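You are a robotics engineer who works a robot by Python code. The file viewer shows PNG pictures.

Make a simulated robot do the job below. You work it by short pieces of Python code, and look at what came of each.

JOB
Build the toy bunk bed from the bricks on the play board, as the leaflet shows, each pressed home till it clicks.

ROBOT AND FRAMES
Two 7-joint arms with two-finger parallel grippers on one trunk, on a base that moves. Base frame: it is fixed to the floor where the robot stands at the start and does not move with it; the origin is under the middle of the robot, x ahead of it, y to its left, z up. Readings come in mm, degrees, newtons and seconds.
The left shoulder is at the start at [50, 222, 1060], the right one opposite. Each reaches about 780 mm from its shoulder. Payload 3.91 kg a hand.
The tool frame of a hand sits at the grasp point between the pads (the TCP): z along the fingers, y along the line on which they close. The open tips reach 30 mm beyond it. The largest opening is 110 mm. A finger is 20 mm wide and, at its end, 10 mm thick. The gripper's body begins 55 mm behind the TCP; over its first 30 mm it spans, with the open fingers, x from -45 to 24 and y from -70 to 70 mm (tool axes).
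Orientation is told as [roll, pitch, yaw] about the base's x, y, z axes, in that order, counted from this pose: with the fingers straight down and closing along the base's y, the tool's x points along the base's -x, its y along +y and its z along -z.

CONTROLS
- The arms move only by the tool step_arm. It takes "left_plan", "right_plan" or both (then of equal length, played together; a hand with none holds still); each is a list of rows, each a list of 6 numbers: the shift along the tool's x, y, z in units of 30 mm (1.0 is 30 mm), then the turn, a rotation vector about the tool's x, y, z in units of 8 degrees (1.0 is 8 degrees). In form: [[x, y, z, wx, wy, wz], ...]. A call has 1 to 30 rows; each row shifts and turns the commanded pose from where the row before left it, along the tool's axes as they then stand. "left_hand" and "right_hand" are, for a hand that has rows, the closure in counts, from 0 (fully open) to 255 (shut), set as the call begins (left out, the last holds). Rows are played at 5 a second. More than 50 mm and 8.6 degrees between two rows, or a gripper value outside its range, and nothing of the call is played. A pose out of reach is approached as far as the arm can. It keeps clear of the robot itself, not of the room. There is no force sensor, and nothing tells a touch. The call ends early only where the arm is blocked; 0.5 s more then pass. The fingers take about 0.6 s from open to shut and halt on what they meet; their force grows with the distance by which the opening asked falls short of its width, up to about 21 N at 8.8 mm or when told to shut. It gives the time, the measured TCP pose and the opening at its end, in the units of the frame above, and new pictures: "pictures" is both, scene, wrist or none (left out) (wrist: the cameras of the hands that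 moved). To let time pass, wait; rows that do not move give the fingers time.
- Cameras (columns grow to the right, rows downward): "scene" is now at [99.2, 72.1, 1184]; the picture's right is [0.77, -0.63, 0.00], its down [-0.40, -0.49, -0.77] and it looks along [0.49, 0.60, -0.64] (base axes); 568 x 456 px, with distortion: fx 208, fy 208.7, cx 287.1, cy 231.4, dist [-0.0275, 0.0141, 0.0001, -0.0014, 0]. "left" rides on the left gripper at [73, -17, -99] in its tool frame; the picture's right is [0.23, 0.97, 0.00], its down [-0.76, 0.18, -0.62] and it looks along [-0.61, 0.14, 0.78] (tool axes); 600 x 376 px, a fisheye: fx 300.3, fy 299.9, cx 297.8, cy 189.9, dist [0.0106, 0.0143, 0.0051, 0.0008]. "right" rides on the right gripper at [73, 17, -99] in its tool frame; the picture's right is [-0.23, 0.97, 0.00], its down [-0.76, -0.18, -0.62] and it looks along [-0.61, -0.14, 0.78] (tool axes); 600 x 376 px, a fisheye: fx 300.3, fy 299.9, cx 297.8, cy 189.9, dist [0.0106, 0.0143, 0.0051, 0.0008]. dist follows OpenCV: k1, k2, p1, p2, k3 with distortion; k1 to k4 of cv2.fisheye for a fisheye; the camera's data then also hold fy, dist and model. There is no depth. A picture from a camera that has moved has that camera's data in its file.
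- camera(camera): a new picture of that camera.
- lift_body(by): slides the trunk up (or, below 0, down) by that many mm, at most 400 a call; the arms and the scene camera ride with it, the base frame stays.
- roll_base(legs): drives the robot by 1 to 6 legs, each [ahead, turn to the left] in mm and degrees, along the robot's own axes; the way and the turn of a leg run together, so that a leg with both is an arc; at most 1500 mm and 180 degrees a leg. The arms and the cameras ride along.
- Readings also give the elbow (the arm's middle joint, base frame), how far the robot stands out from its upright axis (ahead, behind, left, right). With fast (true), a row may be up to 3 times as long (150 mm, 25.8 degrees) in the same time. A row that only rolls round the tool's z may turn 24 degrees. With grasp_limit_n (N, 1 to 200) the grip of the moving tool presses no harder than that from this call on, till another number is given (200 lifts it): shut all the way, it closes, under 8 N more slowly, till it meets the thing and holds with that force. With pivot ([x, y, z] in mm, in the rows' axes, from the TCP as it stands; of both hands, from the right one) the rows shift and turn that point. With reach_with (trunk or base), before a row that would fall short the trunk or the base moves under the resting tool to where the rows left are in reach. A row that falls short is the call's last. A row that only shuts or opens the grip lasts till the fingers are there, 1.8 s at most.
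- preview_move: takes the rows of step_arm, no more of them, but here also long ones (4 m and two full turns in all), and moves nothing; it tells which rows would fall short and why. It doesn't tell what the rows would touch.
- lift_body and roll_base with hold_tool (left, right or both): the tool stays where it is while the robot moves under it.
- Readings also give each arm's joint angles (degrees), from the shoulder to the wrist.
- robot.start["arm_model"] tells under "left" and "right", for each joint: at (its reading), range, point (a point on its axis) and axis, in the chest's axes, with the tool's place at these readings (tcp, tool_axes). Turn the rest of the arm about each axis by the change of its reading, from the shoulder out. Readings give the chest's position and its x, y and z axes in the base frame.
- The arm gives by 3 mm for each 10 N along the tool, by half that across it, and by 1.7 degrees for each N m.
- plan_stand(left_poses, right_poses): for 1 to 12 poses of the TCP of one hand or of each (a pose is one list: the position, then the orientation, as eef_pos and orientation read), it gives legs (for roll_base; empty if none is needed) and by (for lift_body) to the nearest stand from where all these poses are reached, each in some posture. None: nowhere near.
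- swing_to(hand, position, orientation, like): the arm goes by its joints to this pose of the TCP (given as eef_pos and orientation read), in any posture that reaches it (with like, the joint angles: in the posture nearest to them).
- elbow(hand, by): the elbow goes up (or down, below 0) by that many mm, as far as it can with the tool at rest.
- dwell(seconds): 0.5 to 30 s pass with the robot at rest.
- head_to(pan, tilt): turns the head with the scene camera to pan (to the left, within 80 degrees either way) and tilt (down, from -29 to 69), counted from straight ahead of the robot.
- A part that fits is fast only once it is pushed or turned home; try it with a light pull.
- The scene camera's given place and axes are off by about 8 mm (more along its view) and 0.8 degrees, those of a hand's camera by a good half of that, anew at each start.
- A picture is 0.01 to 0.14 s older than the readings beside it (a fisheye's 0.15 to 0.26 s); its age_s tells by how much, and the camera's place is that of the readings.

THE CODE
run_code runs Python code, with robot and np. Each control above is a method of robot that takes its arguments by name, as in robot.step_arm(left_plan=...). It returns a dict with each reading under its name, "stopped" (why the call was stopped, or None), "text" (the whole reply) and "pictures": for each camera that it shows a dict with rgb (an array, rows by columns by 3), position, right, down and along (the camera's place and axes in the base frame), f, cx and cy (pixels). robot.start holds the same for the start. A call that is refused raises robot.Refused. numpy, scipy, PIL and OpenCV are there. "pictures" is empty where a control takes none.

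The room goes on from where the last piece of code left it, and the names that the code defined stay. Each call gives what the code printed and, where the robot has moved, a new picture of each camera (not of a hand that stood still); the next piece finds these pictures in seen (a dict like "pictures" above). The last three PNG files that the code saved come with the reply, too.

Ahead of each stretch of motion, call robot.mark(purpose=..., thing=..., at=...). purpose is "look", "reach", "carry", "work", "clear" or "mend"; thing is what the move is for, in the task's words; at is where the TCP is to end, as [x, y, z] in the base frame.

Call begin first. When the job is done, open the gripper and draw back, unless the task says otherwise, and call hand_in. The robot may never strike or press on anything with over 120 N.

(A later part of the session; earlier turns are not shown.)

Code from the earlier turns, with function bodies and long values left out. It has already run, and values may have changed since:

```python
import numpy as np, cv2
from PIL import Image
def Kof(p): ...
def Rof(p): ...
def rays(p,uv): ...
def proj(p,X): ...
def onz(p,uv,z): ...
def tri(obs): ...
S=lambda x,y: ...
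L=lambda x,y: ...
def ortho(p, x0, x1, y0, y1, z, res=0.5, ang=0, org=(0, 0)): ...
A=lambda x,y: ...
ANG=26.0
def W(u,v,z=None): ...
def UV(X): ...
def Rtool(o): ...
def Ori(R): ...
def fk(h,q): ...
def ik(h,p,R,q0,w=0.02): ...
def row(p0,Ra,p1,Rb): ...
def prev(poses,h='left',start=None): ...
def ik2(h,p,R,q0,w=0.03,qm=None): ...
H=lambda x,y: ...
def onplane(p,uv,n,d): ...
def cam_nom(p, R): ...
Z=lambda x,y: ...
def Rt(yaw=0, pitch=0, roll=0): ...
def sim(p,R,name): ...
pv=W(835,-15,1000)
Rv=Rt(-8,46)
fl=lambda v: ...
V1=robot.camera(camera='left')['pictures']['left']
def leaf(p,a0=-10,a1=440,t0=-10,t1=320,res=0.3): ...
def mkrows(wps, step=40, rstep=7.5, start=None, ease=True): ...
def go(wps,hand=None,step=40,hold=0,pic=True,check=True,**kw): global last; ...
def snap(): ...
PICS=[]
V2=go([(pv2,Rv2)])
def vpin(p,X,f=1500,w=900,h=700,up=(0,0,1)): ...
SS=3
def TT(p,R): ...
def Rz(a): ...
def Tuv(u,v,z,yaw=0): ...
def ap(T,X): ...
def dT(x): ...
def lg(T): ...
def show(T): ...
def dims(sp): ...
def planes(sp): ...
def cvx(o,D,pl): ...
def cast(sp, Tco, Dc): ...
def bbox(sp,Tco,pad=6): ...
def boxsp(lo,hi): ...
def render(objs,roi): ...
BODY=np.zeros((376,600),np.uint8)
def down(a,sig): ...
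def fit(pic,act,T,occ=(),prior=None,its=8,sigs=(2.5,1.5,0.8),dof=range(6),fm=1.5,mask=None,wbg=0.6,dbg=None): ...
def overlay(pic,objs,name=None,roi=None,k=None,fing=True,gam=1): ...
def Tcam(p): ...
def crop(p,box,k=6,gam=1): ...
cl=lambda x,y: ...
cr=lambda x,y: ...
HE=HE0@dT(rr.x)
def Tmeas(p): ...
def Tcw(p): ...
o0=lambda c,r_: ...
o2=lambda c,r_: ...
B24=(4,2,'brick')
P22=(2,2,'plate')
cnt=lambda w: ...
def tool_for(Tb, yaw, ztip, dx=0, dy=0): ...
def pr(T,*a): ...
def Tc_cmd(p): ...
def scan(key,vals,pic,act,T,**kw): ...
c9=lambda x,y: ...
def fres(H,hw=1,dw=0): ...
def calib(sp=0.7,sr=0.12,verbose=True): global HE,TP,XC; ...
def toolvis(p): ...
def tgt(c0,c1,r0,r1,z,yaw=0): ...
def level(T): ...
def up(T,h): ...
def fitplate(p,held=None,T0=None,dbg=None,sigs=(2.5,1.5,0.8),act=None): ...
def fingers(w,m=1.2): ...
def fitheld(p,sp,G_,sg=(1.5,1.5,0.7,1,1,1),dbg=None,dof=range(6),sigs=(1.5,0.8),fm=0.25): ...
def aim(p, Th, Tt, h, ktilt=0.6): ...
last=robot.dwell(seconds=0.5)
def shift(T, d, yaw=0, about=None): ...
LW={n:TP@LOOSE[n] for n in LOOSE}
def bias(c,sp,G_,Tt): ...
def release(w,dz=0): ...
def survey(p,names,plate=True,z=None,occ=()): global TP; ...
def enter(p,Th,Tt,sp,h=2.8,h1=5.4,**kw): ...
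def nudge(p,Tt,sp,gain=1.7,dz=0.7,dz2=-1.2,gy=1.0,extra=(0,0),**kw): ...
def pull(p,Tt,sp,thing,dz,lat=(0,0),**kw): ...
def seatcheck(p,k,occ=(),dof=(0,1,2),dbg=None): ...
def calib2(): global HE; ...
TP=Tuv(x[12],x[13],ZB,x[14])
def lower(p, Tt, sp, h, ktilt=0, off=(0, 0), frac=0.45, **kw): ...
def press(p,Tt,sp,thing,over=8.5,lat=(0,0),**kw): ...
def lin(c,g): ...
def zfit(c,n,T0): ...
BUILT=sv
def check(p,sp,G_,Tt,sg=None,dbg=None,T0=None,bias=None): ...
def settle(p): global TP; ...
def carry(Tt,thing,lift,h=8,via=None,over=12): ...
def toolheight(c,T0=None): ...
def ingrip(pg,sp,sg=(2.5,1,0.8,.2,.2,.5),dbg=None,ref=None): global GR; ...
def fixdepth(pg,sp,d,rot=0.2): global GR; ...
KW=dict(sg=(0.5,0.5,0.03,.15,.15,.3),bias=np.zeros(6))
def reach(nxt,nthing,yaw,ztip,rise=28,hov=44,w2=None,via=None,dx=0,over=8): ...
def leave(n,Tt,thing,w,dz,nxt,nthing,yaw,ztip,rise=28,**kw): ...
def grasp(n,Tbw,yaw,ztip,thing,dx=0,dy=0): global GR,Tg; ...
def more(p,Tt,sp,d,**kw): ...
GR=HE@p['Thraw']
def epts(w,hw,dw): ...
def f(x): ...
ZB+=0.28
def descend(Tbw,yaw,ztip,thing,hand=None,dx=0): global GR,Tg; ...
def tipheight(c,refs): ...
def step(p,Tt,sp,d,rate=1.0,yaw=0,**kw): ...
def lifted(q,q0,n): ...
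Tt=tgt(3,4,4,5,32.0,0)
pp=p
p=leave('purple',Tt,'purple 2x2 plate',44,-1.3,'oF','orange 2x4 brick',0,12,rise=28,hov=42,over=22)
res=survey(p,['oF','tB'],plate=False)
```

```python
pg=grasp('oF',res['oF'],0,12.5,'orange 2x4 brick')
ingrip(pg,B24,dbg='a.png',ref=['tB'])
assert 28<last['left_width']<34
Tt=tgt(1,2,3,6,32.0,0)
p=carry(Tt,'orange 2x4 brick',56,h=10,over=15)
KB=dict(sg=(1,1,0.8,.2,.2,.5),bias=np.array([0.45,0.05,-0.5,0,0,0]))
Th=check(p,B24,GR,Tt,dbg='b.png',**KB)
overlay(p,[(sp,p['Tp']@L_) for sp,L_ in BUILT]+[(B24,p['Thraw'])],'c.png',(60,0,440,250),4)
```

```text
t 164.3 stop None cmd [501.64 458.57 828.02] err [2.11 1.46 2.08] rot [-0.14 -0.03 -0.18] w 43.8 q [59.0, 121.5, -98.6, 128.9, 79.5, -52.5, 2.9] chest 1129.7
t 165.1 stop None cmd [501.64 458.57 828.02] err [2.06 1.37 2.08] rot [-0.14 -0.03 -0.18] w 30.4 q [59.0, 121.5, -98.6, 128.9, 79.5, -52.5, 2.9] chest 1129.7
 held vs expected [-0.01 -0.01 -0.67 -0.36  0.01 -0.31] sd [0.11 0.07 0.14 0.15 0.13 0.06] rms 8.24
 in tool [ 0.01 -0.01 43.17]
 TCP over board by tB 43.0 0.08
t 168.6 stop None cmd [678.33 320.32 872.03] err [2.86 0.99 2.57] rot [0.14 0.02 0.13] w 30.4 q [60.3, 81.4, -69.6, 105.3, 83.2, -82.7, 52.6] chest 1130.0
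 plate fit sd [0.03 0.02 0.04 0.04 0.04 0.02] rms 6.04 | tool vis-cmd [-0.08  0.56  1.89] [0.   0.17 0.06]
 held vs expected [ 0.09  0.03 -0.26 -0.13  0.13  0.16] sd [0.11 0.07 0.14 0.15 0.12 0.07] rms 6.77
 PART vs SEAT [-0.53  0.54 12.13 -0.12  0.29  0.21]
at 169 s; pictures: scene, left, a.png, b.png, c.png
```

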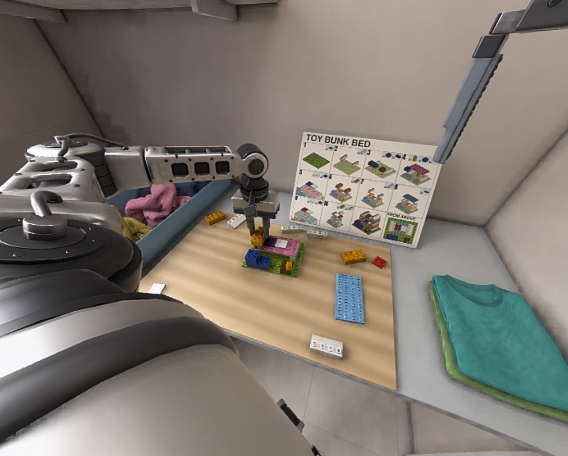

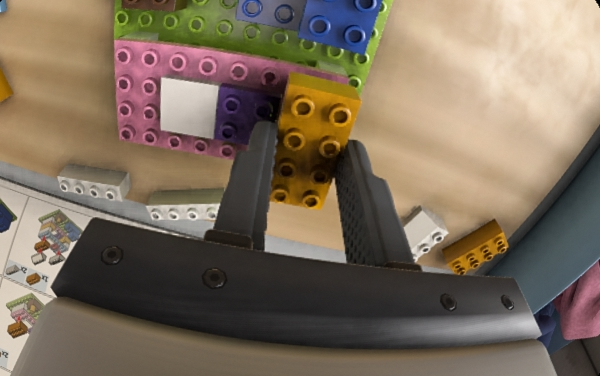

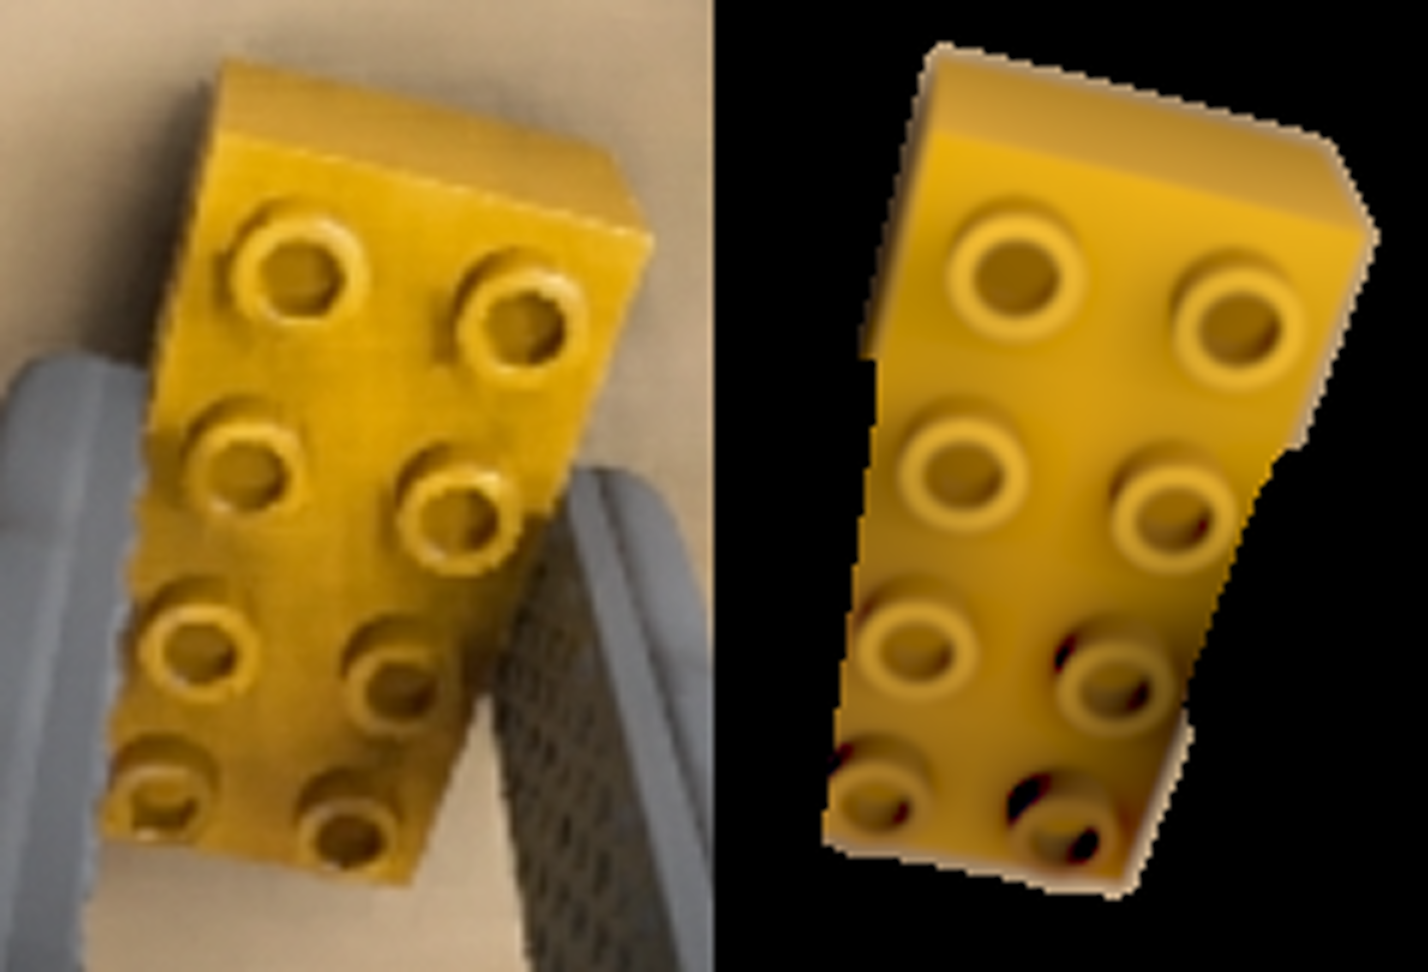

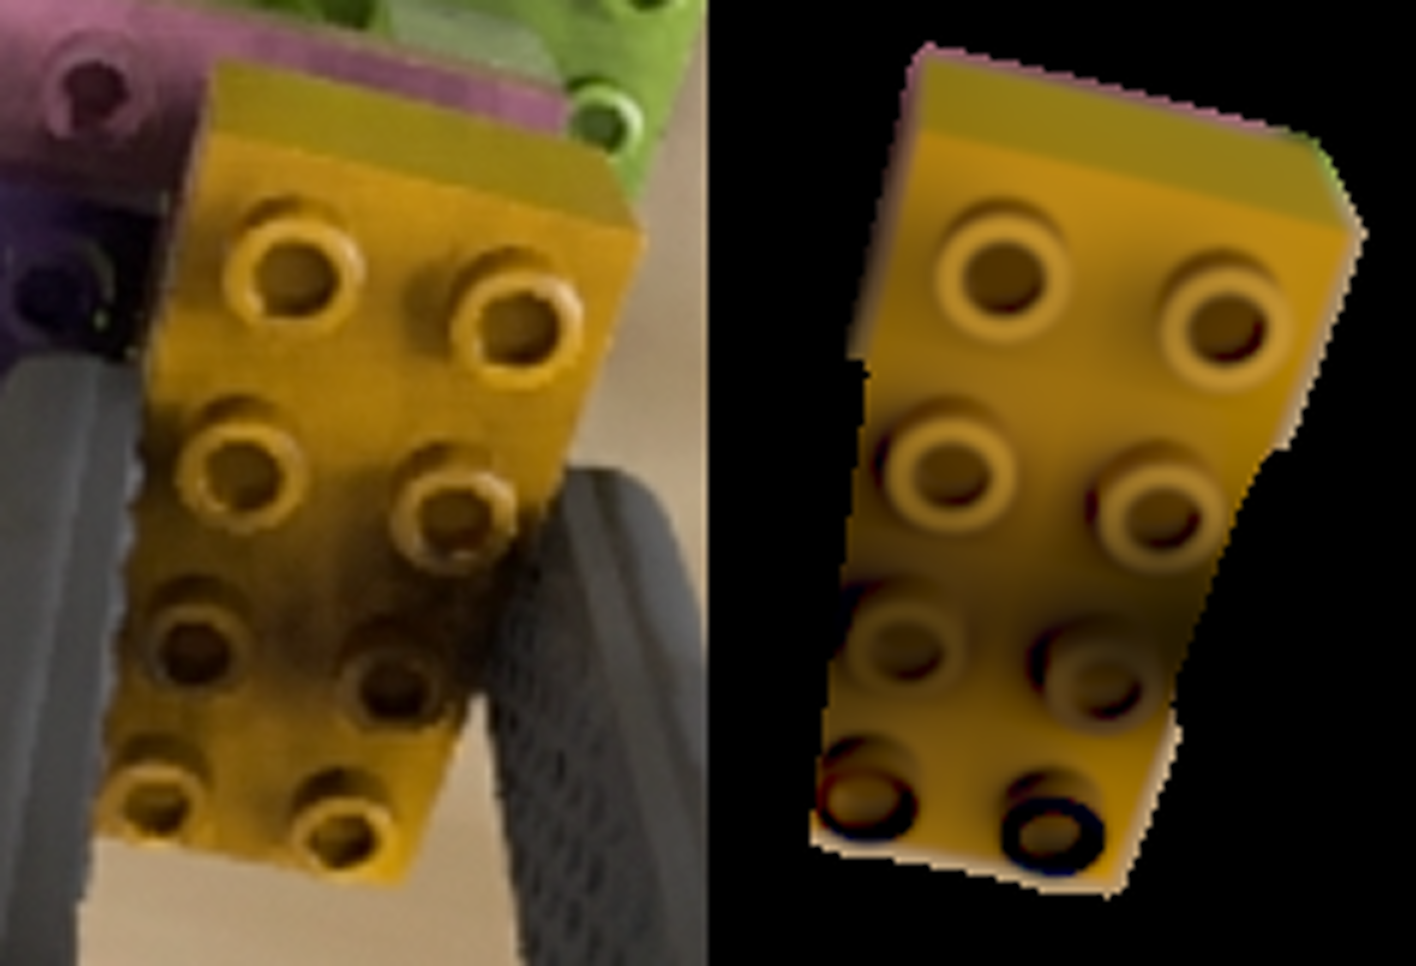

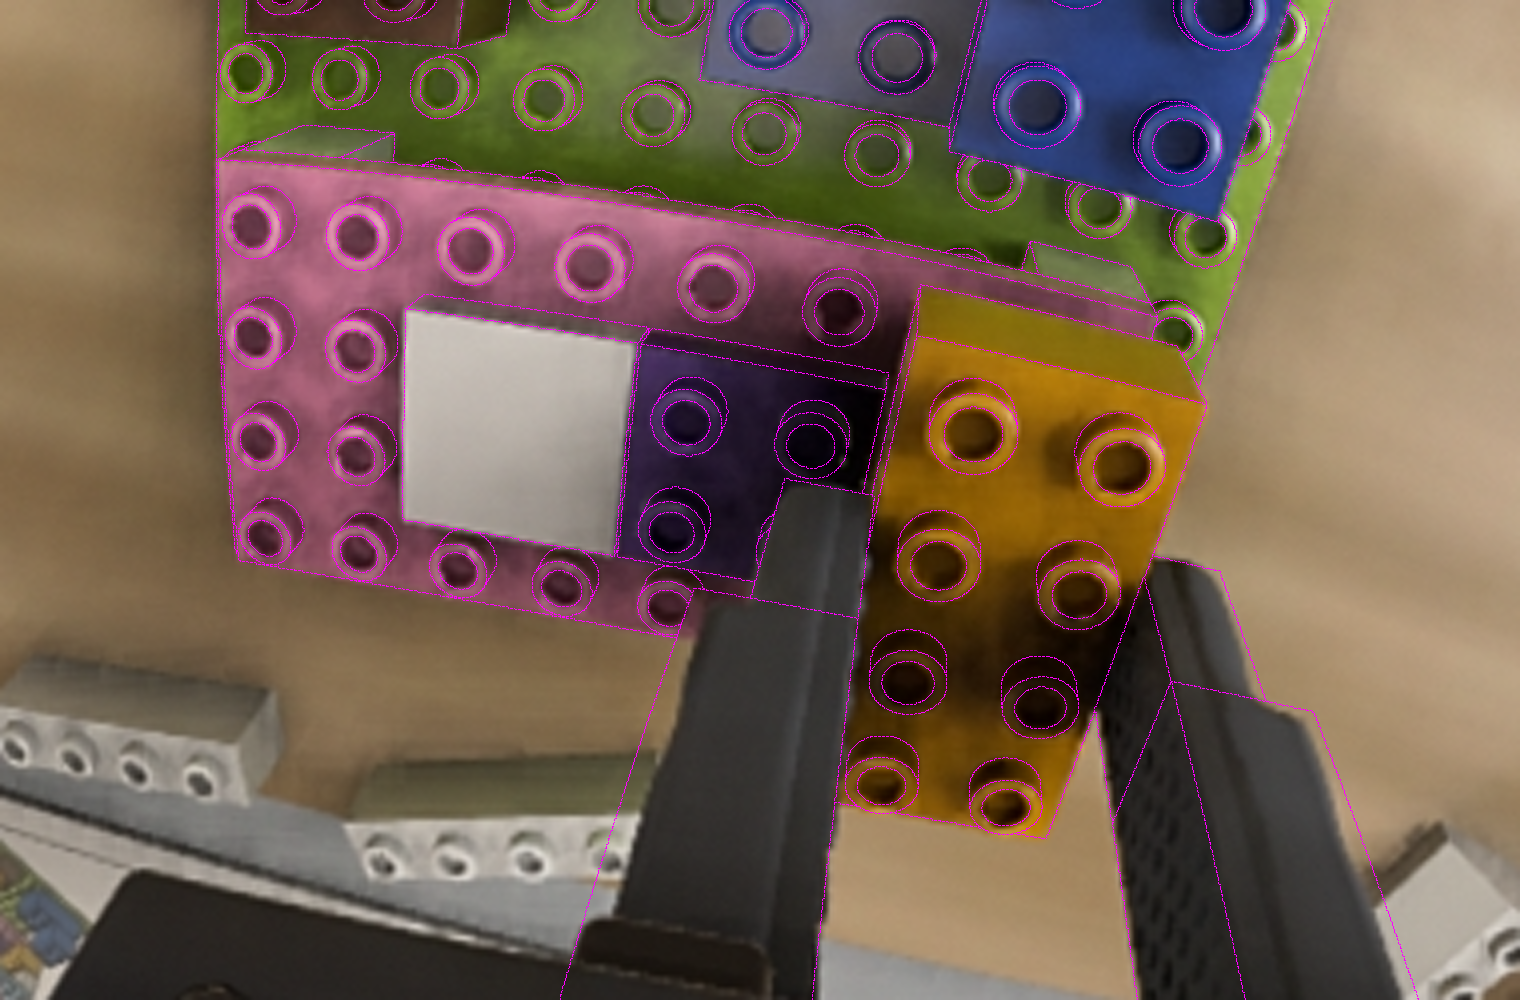

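```python
GR=HE@p['Thraw'];ZB-=1.3;TP[2,3]=ZB
for n in LW: LW[n][2,3]=ZB
p=lower(p,Tt,B24,2.8,frac=0.35,off=(0,0.1),**KB)
```

```text
t 170.7 stop None cmd [678.9 319.9 862.7] err [ 1.96 -0.88  4.5 ] rot [ 0.04  0.12 -0.35] w 30.4 q [59.4, 80.9, -70.1, 105.1, 82.5, -81.5, 52.3] chest 1130.0
 plate fit sd [0.03 0.02 0.03 0.03 0.04 0.01] rms 6.18 | tool vis-cmd [-0.38  0.38  1.33] [-0.07  0.13  0.1 ]
 held vs expected [-0.02  0.   -0.08 -0.03  0.11  0.04] sd [0.12 0.07 0.15 0.15 0.13 0.07] rms 7.39
 PART vs SEAT [-0.3  -0.11  3.47 -0.23  0.37  0.08]
at 171 s; pictures: scene, left
```

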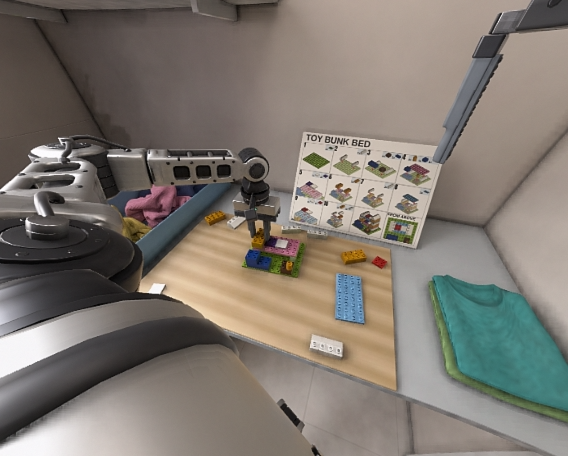

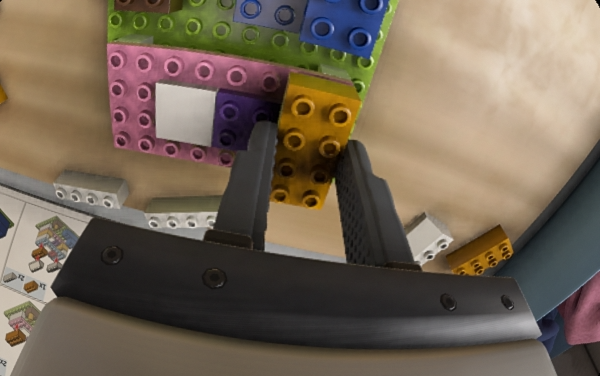

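```python
p=press(p,Tt,B24,'orange 2x4 brick',9.5,**KB);pp=p
if p['e'][2]<0.35:
    p,Th=pull(p,Tt,B24,'orange 2x4 brick',p['defl']+1.7,**KB);lifted(p,pp,'wB2')
```

```text
t 172.6 stop None cmd [678.9  319.9  849.73] err [ 1.29 -1.34 12.37] rot [ 0.04  0.02 -0.35] w 30.4 q [58.7, 80.6, -70.2, 104.4, 82.2, -80.8, 52.1] chest 1129.8
 plate fit sd [0.03 0.02 0.03 0.03 0.04 0.01] rms 6.53 | tool vis-cmd [-0.46  0.41 10.5 ] [-0.05  0.02  0.1 ]
 held vs expected [-0.13 -0.01  0.12 -0.13  0.1   0.04] sd [0.12 0.08 0.15 0.16 0.13 0.07] rms 7.82
 PART vs SEAT [-0.4  -0.07 -0.14 -0.31  0.25  0.08]
 force about 31 N
t 173.9 stop None cmd [678.9  319.9  860.59] err [2.44 0.11 2.91] rot [ 0.14  0.12 -0.35] w 30.4 q [58.9, 80.7, -70.0, 104.6, 82.3, -81.3, 52.1] chest 1129.4
 plate fit sd [0.03 0.02 0.03 0.03 0.04 0.01] rms 6.68 | tool vis-cmd [-0.48  0.42 -0.34] [-0.05  0.01  0.1 ]
 held vs expected [-0.11 -0.02  0.09 -0.12  0.1   0.06] sd [0.12 0.08 0.15 0.15 0.13 0.07] rms 8.15
 PART vs SEAT [-0.4  -0.07 -0.15 -0.3   0.24  0.1 ]
 plate lifted [ 0.39 -0.36  0.3   0.05 -0.02 -0.1 ]
 build rose against wB2 by 0.78 1.23
at 174 s; pictures: scene
```

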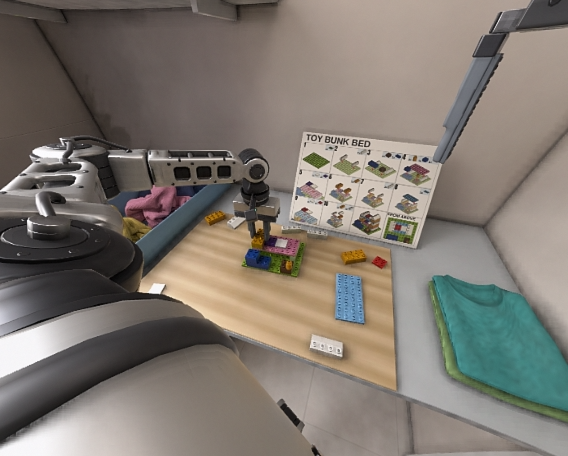

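```python
settle(p)
p=leave('oF',Tt,'orange 2x4 brick',44,-1.3,'oR','second orange 2x4 brick',0,9.5,rise=24,hov=42,over=22)
res=survey(p,['oR'],plate=True)
```

```text
t 174.3 stop None cmd [678.9  319.9  859.29] err [ 2.57 -0.07  4.21] rot [ 0.14  0.12 -0.35] w 30.4 q [58.9, 80.7, -70.0, 104.6, 82.3, -81.2, 52.1] chest 1129.5
t 174.9 stop None cmd [678.9  319.9  859.29] err [ 2.66 -0.12  4.21] rot [ 0.14  0.12 -0.35] w 43.6 q [58.9, 80.7, -70.0, 104.6, 82.2, -81.2, 52.1] chest 1129.5
t 178.4 stop None cmd [718.89  47.28 857.56] err [-0.09 -1.77  2.54] rot [ 0.   -0.22 -0.23] w 43.6 q [73.8, 32.3, -78.6, 75.6, 75.9, -89.0, 4.2] chest 1128.8
Traceback (most recent call last):
  File "code105", line 4, in <module>
    res=survey(p,['oR'],plate=True)
  File "code43", line 7, in survey
    T,i=fit(p,BUILT,Ti@TP,sigs=(2.5,1.5,0.8),its=6,prior=(Ti@TP,[5,5,3,0.25,0.25,3]));p['Tp']=T
        ~~~^^^^^^^^^^^^^^^^^^^^^^^^^^^^^^^^^^^^^^^^^^^^^^^^^^^^^^^^^^^^^^^^^^^^^^^^^^
ValueError: zero-size array to reduction operation minimum which has no identity
at 178 s; pictures: scene, left, a.png
```

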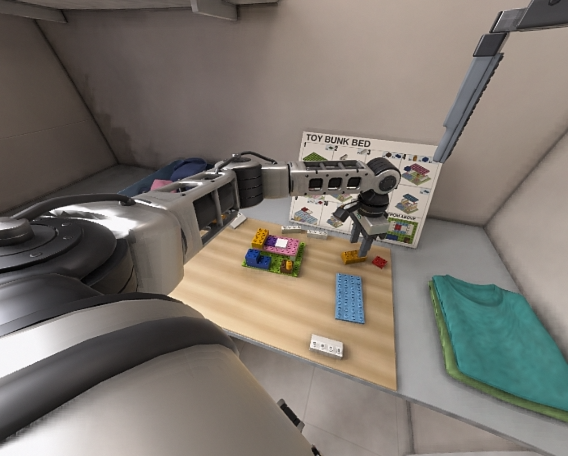

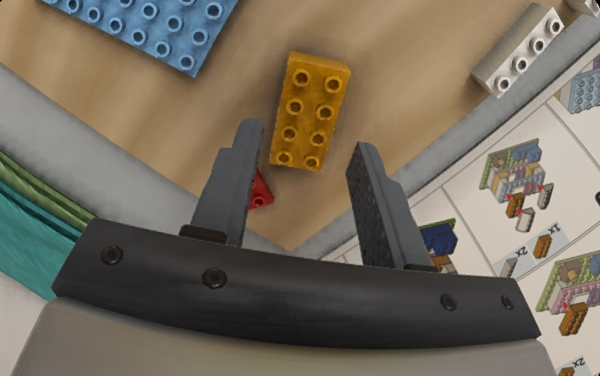

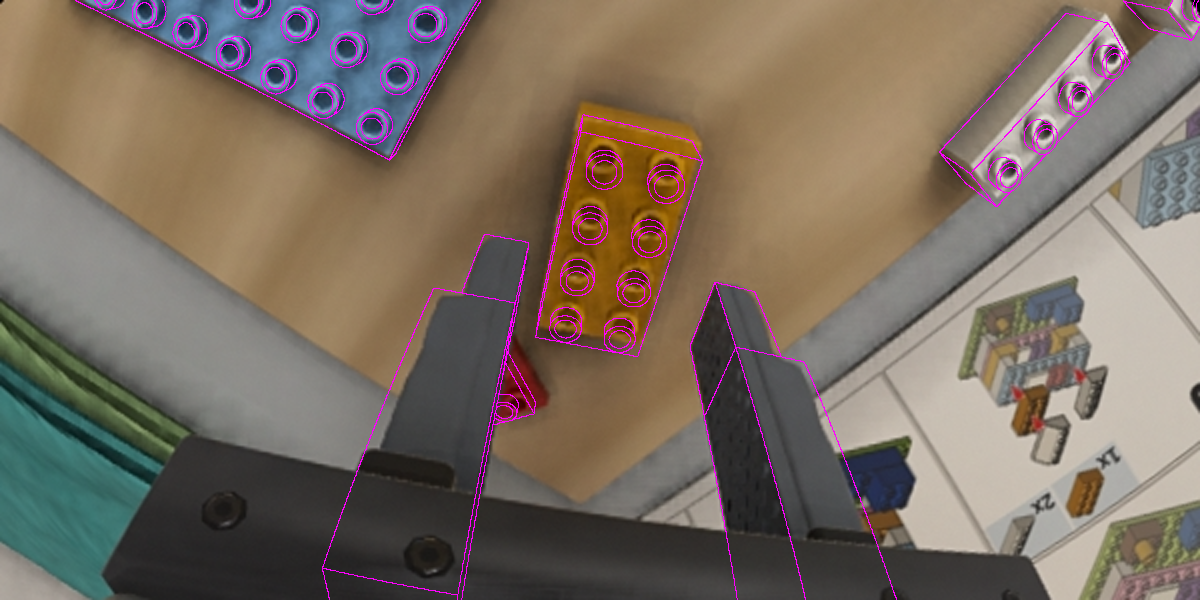

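```python
res=survey(p,['oR','lb','wB2'],plate=False)
res=survey(p,['oR','lb','wB2'],plate=False)
pg=grasp('oR',res['oR'],0,9.5,'second orange 2x4 brick')
ingrip(pg,B24,dbg='a.png',ref=['lb'])
assert 28<last['left_width']<34
Tt=tgt(7,8,3,6,32.0,0)
p=carry(Tt,'second orange 2x4 brick',52,h=9.5,over=13)
KB['bias']=np.array([0.2,0.0,-0.5,0,0,0])
Th=check(p,B24,GR,Tt,dbg='b.png',**KB)
overlay(p,[(sp,p['Tp']@L_) for sp,L_ in BUILT]+[(B24,p['Thraw'])],'c.png',(220,0,600,250),4)
```

```text
oR [717.59  48.21 788.49 -61.73] [0.12 0.07 0.28 0.13] 8.72 was [718.89  47.28 -63.17]
  lb [587.22  52.53 785.22   5.77] [0.04 0.04 0.09 0.03] 7.37 was [587.57  51.5    5.89]
  wB2 [780.1  170.1  784.12 -84.24] [0.06 0.1  0.13 0.05] 5.61 was [781.49 168.27 -85.  ]
 board z 785.15 -> oR [718.59  47.15 785.15   0.     0.   -61.74]
  oR [717.59  48.21 788.49 -61.73] [0.12 0.07 0.28 0.13] 8.72 was [718.59  47.15 -61.74]
  lb [587.22  52.53 785.22   5.77] [0.04 0.04 0.09 0.03] 7.37 was [587.21  52.5    5.78]
  wB2 [780.09 170.1  784.13 -84.24] [0.06 0.1  0.13 0.05] 5.61 was [779.35 169.65 -84.23]
 board z 785.15 -> oR [718.59  47.15 785.15   0.     0.   -61.74]
t 179.6 stop None cmd [718.59  47.15 824.65] err [0.86 0.15 2.85] rot [ 0.18 -0.13 -0.46] w 43.6 q [70.5, 31.6, -79.3, 73.6, 73.9, -85.6, 4.5] chest 1128.8
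t 180.4 stop None cmd [718.59  47.15 824.65] err [0.73 0.11 2.75] rot [ 0.18 -0.13 -0.46] w 30.4 q [70.5, 31.6, -79.3, 73.6, 73.9, -85.6, 4.5] chest 1128.8
 held vs expected [-2.21  0.07 -0.57 -0.08 -0.21 -0.1 ] sd [0.11 0.07 0.14 0.15 0.12 0.06] rms 5.6
 in tool [ 2.21  0.07 40.07]
 TCP over board by lb 40.11 0.08
t 184.1 stop None cmd [686.3  224.36 867.13] err [0.98 0.63 2.57] rot [ 0.02 -0.01 -0.36] w 30.4 q [64.0, 65.6, -70.5, 102.7, 79.0, -88.1, 63.8] chest 1128.7
 plate fit sd [0.02 0.04 0.04 0.04 0.03 0.02] rms 7.02 | tool vis-cmd [-2.08 -0.77  0.43] [0.19 0.   0.13]
 held vs expected [-0.05 -0.14  0.13 -0.33  0.19 -0.03] sd [0.1  0.06 0.13 0.14 0.12 0.07] rms 6.43
 PART vs SEAT [-2.36 -0.67 10.56 -0.14  0.18  0.1 ]
at 184 s; pictures: scene, left, a.png, b.png, c.png
```

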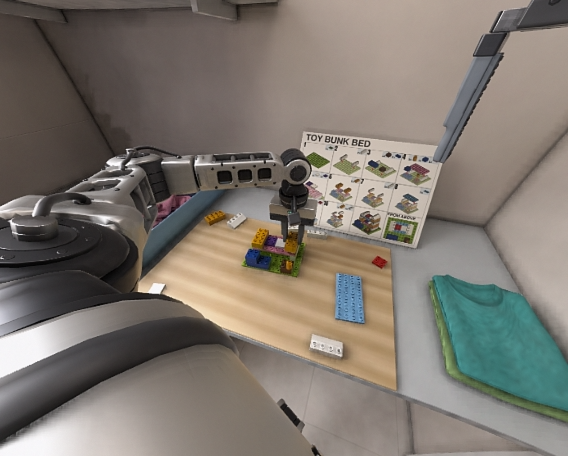

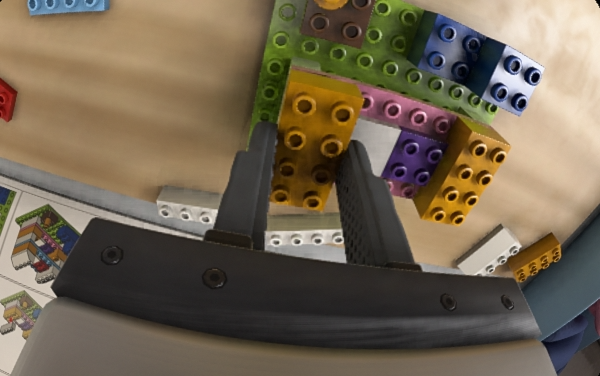

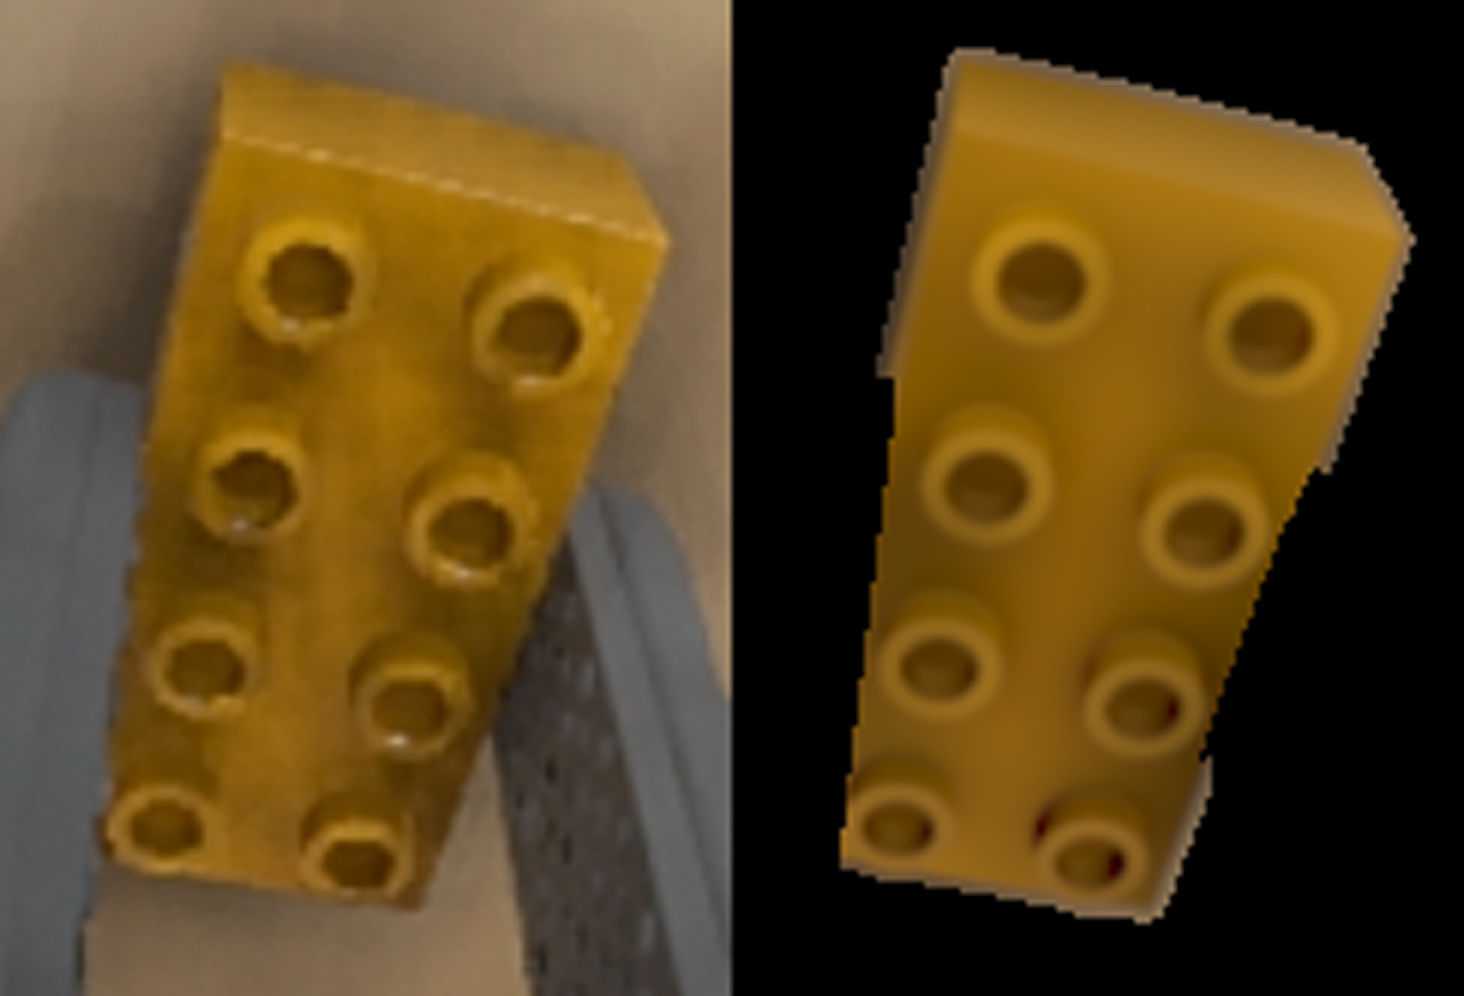

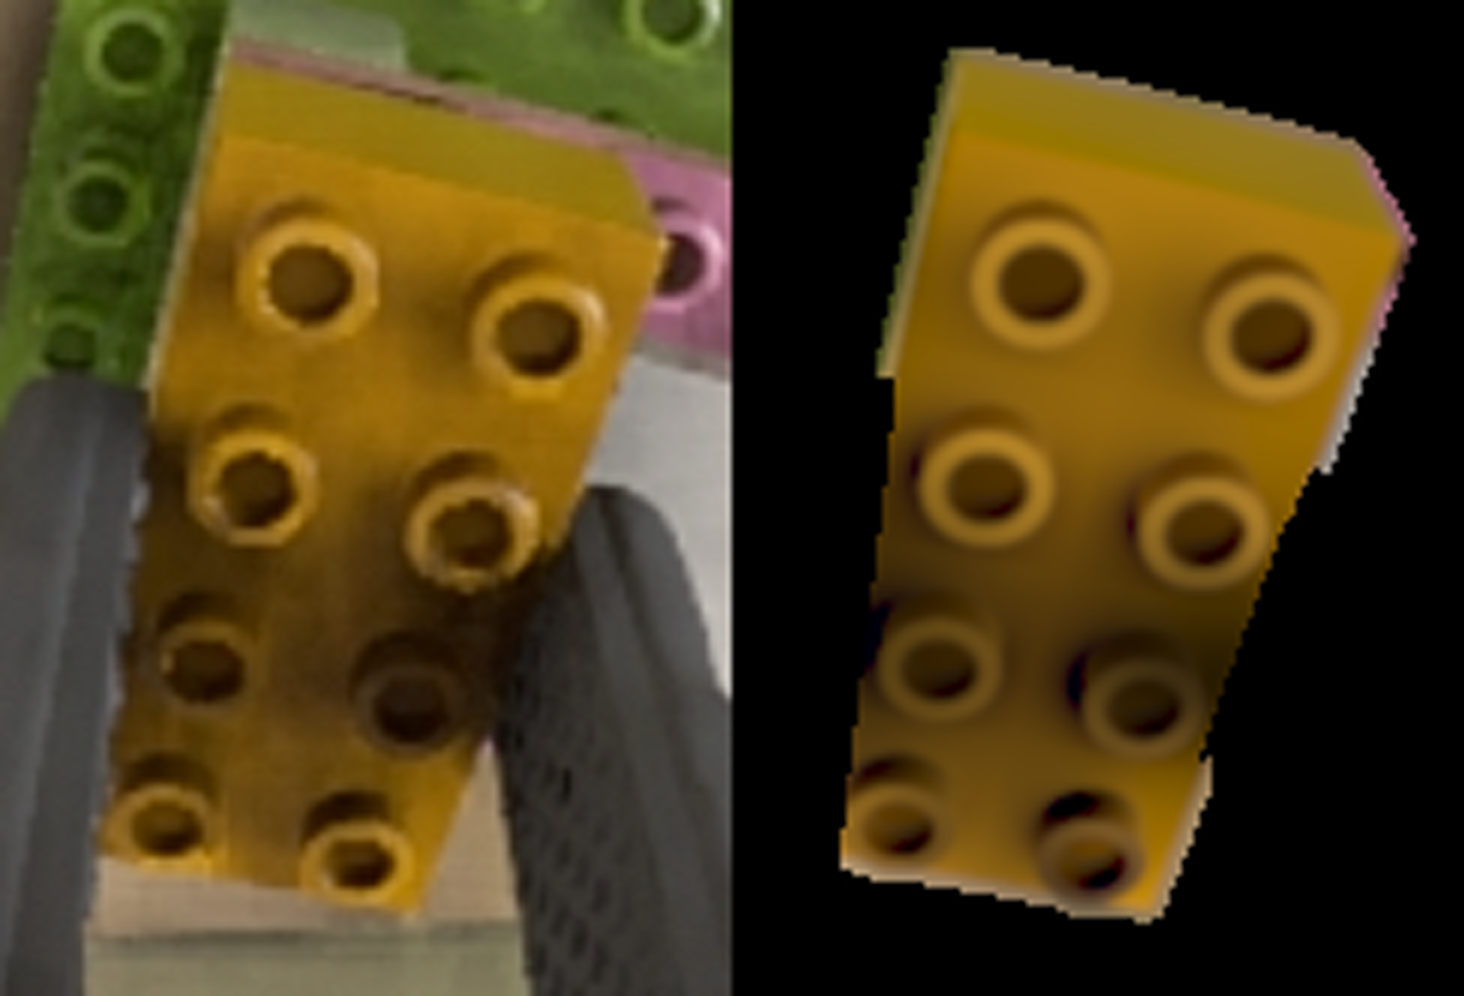

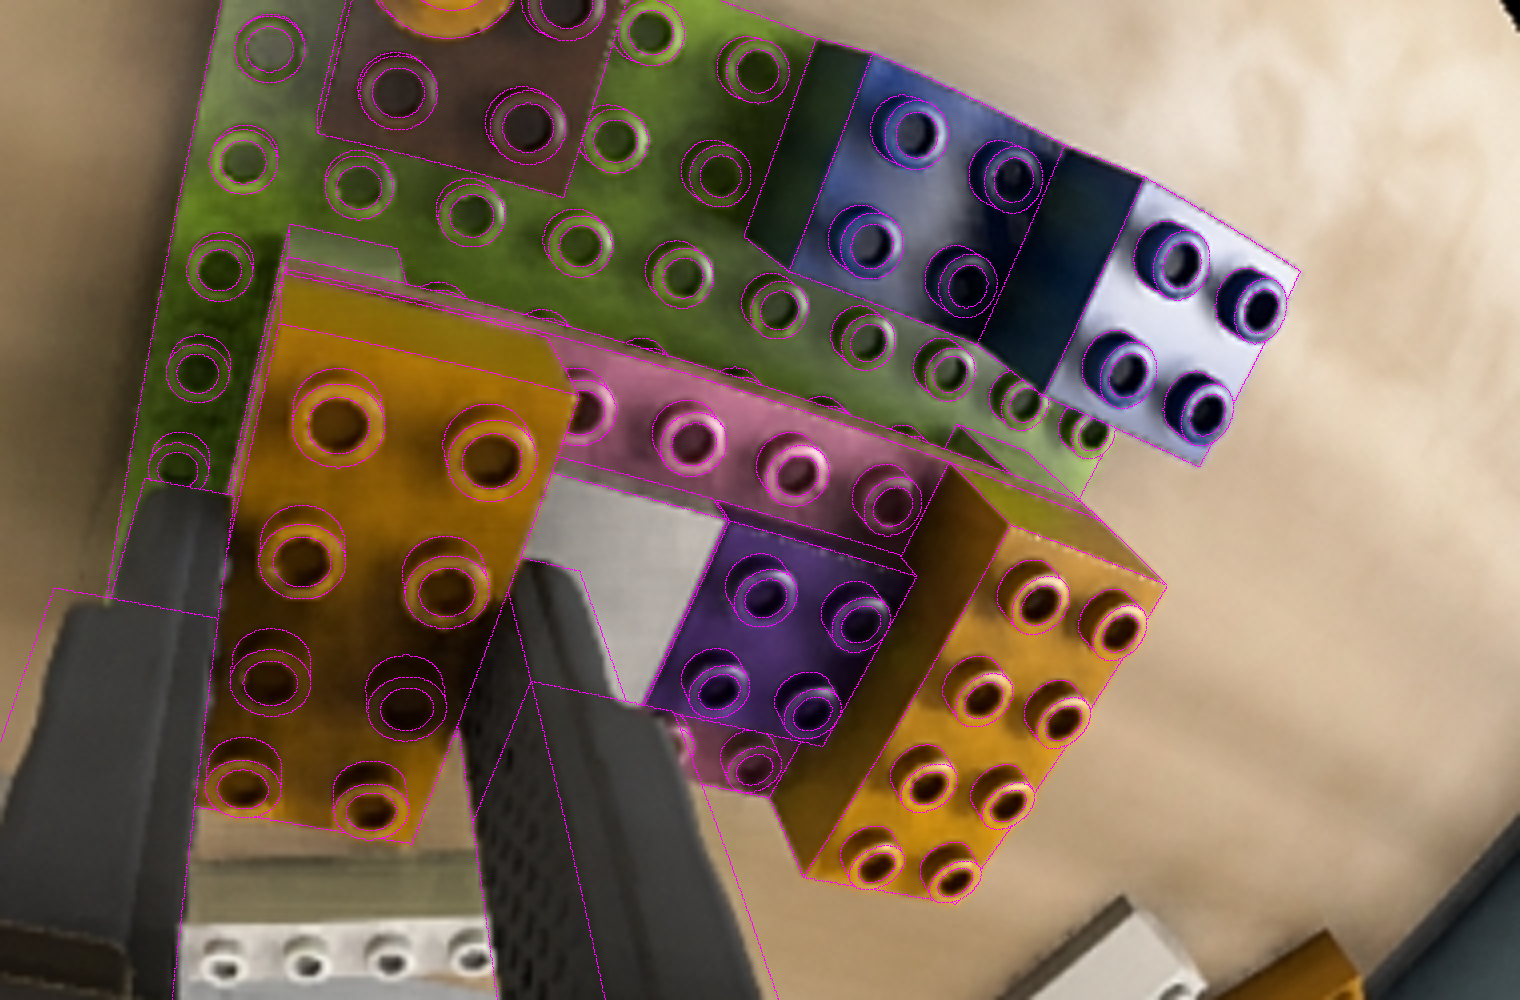

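```python
GR=HE@p['Thraw']
p=lower(p,Tt,B24,7.0,frac=0.6,off=(0,-0.1),**KB)
if np.abs(p['e'][:2]).max()<1.3:
    p=lower(p,Tt,B24,2.8,frac=0.3,off=(0,-0.05),**KB)
```

```text
t 185.4 stop None cmd [688.63 225.03 863.56] err [ 0.09 -0.53  3.24] rot [ 0.02 -0.   -0.26] w 30.4 q [66.2, 65.6, -73.7, 101.9, 79.6, -86.7, 63.5] chest 1127.2
 plate fit sd [0.02 0.04 0.04 0.04 0.03 0.02] rms 7.62 | tool vis-cmd [-1.96 -1.09 -0.11] [ 0.26 -0.08  0.2 ]
 held vs expected [-0.01 -0.11  0.01 -0.23  0.02 -0.02] sd [0.1  0.06 0.12 0.13 0.12 0.07] rms 6.75
 PART vs SEAT [ 0.15 -0.51  6.47 -0.31  0.12  0.05]
t 186.7 stop None cmd [688.46 225.48 859.89] err [0.97 0.02 2.31] rot [ 0.12  0.   -0.21] w 30.4 q [65.8, 65.6, -73.8, 101.8, 79.4, -86.3, 63.5] chest 1127.2
 plate fit sd [0.02 0.04 0.04 0.04 0.03 0.02] rms 7.11 | tool vis-cmd [-2.07 -1.34  0.58] [ 0.23 -0.11  0.08]
 held vs expected [-0.12 -0.16  0.13 -0.28  0.11 -0.05] sd [0.1  0.06 0.13 0.14 0.12 0.07] rms 6.34
 PART vs SEAT [-0.2  -0.37  3.61 -0.39  0.17 -0.15]
at 187 s; pictures: scene, left
```

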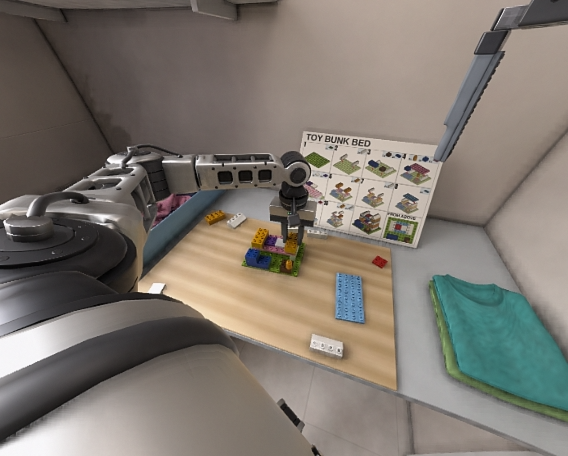

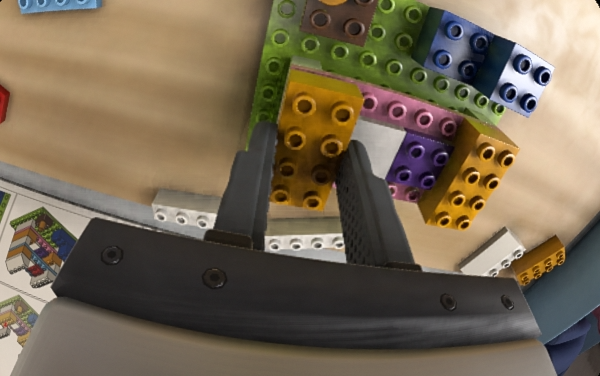

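```python
p=press(p,Tt,B24,'second orange 2x4 brick',9.5,lat=(0,0.2),**KB);pp=p
if p['e'][2]<0.35:
    p,Th=pull(p,Tt,B24,'second orange 2x4 brick',p['defl']+1.7,**KB);lifted(p,pp,'oA')
```

```text
t 188.6 stop None cmd [688.45 225.68 846.78] err [ 1.38 -0.04 11.22] rot [ 0.03 -0.1  -0.21] w 30.4 q [65.2, 65.4, -73.8, 101.2, 79.0, -85.6, 63.2] chest 1128.8
 plate fit sd [0.02 0.04 0.04 0.04 0.03 0.02] rms 7.33 | tool vis-cmd [-2.03 -1.47  9.93] [ 0.13 -0.24  0.1 ]
 held vs expected [-0.29 -0.13  0.38 -0.26  0.26 -0.07] sd [0.1  0.06 0.13 0.13 0.13 0.07] rms 6.57
 PART vs SEAT [-0.26 -0.35  0.09 -0.48  0.21 -0.15]
 force about 31 N
t 189.9 stop None cmd [688.45 225.68 857.82] err [2.32 0.06 1.98] rot [-0.08 -0.01 -0.21] w 30.4 q [65.2, 65.5, -73.6, 101.6, 79.1, -85.8, 63.3] chest 1127.9
 plate fit sd [0.02 0.04 0.04 0.04 0.03 0.02] rms 6.35 | tool vis-cmd [-2.04 -1.45 -1.14] [ 0.16 -0.25  0.1 ]
 held vs expected [-0.29 -0.14  0.37 -0.27  0.28 -0.04] sd [0.1  0.06 0.13 0.13 0.12 0.07] rms 5.65
 PART vs SEAT [-0.26 -0.32  0.05 -0.46  0.21 -0.12]
 plate lifted [ 1.88  1.2   1.1  -0.14  0.26 -0.1 ]
 build rose against oA by 0.52 0.47
at 190 s; pictures: scene, left
```

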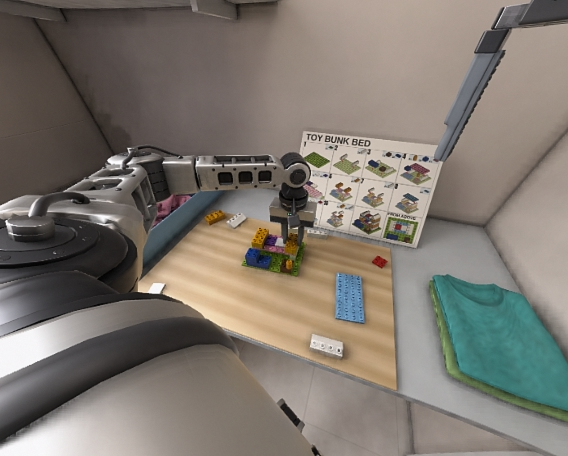

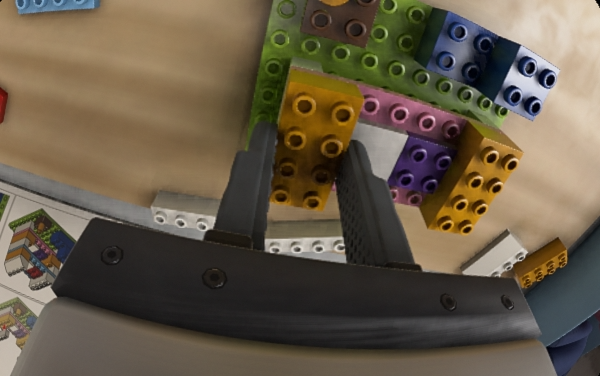

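```python
cands=[c for c in PICS if 'Tp' in c][-60:]
def wc(c):
    T=Tc_cmd(c);return dict(c,position=T[:3,3],right=T[:3,0],down=T[:3,1],along=T[:3,2])
V1c=dict(V1,cmd=(pv,Rv))
# match the leaflet's print between hand pictures by sweeping its plane
use=[V1c,V2,[c for c in PICS if abs(c['cmd'][0][2]-857.56)<0.02][0]]
def leafim(c,u0,lean,yaw):
    R_=Rz(ANG+yaw);o=W(u0,60,785);e1=R_@np.array([0,-1,0.]);e2=R_@np.array([np.sin(np.radians(lean)),0,np.cos(np.radians(lean))])
    aa,tt=np.meshgrid(np.arange(-200,200,1.),np.arange(200,0,-1.));X=o+aa[...,None]*e1+tt[...,None]*e2
    uv=proj(wc(c),X.reshape(-1,3)).reshape(aa.shape+(2,)).astype(np.float32)
    t,oid,*_=c.setdefault('fm',render(fingers(c.get('w',110),3),(0,0,600,376)));m=((oid[::SS,::SS]<0)&(BODY==0)).astype(np.float32)
    g=cv2.remap(c['rgb'].mean(-1).astype(np.float32),uv[...,0],uv[...,1],cv2.INTER_LINEAR);mm=cv2.erode(cv2.remap(m,uv[...,0],uv[...,1],cv2.INTER_NEAREST),np.ones((15,15)))
    return cv2.GaussianBlur(g,(0,0),1.5)-cv2.GaussianBlur(g,(0,0),6),mm
def cost(x):
    I=[leafim(c,*x) for c in use];o=0
    for a,b in((0,1),(1,2)):
        m=I[a][1]*I[b][1];o-=(I[a][0]*I[b][0]*m).sum()/np.sqrt((I[a][0]**2*m).sum()*(I[b][0]**2*m).sum()+1e-6)
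    return o
from scipy.optimize import minimize
best=min(((cost([u,l,0]),u,l) for u in range(820,856,5) for l in (21,24,27,30)))
rs=minimize(cost,[best[1],best[2],0],method='Nelder-Mead',options=dict(xatol=0.2,fatol=1e-3,initial_simplex=[[best[1],best[2],0],[best[1]+3,best[2],0],[best[1],best[2]+2,0],[best[1],best[2],1]]));print(best,rs.x,rs.fun)
u0,lean,ly=rs.x;nL=Rz(ANG+ly)@np.array([-np.cos(np.radians(lean)),0,np.sin(np.radians(lean))])
for n in('wB1','wB2'):
    T=tool_for(LW[n],0,8);cs=ap(T,[[x,y,z] for x in(-45,24) for y in(-70,70) for z in(-55,-85)]);print(n,'gap to leaflet',((cs-W(u0,60,785))@nL).min())
```

```text
(np.float32(-0.3315344), 820, 30) [790.38  56.5   -0.44] -0.7804696559906006
wB1 gap to leaflet 40.33270366215039
wB2 gap to leaflet 43.4727396387817
at 190 s; pictures: none, as the robot has not moved
```

```python
LB=W(840,280,775)
def lf(c,**k): return leaf(wc(c),-10,440,-20,200,0.4)
Image.fromarray(lf(use[0])).save('a.png');Image.fromarray(lf(use[1])).save('b.png');Image.fromarray(lf(use[2])).save('c.png')
```

```text
at 190 s; pictures: a.png, b.png, c.png
```

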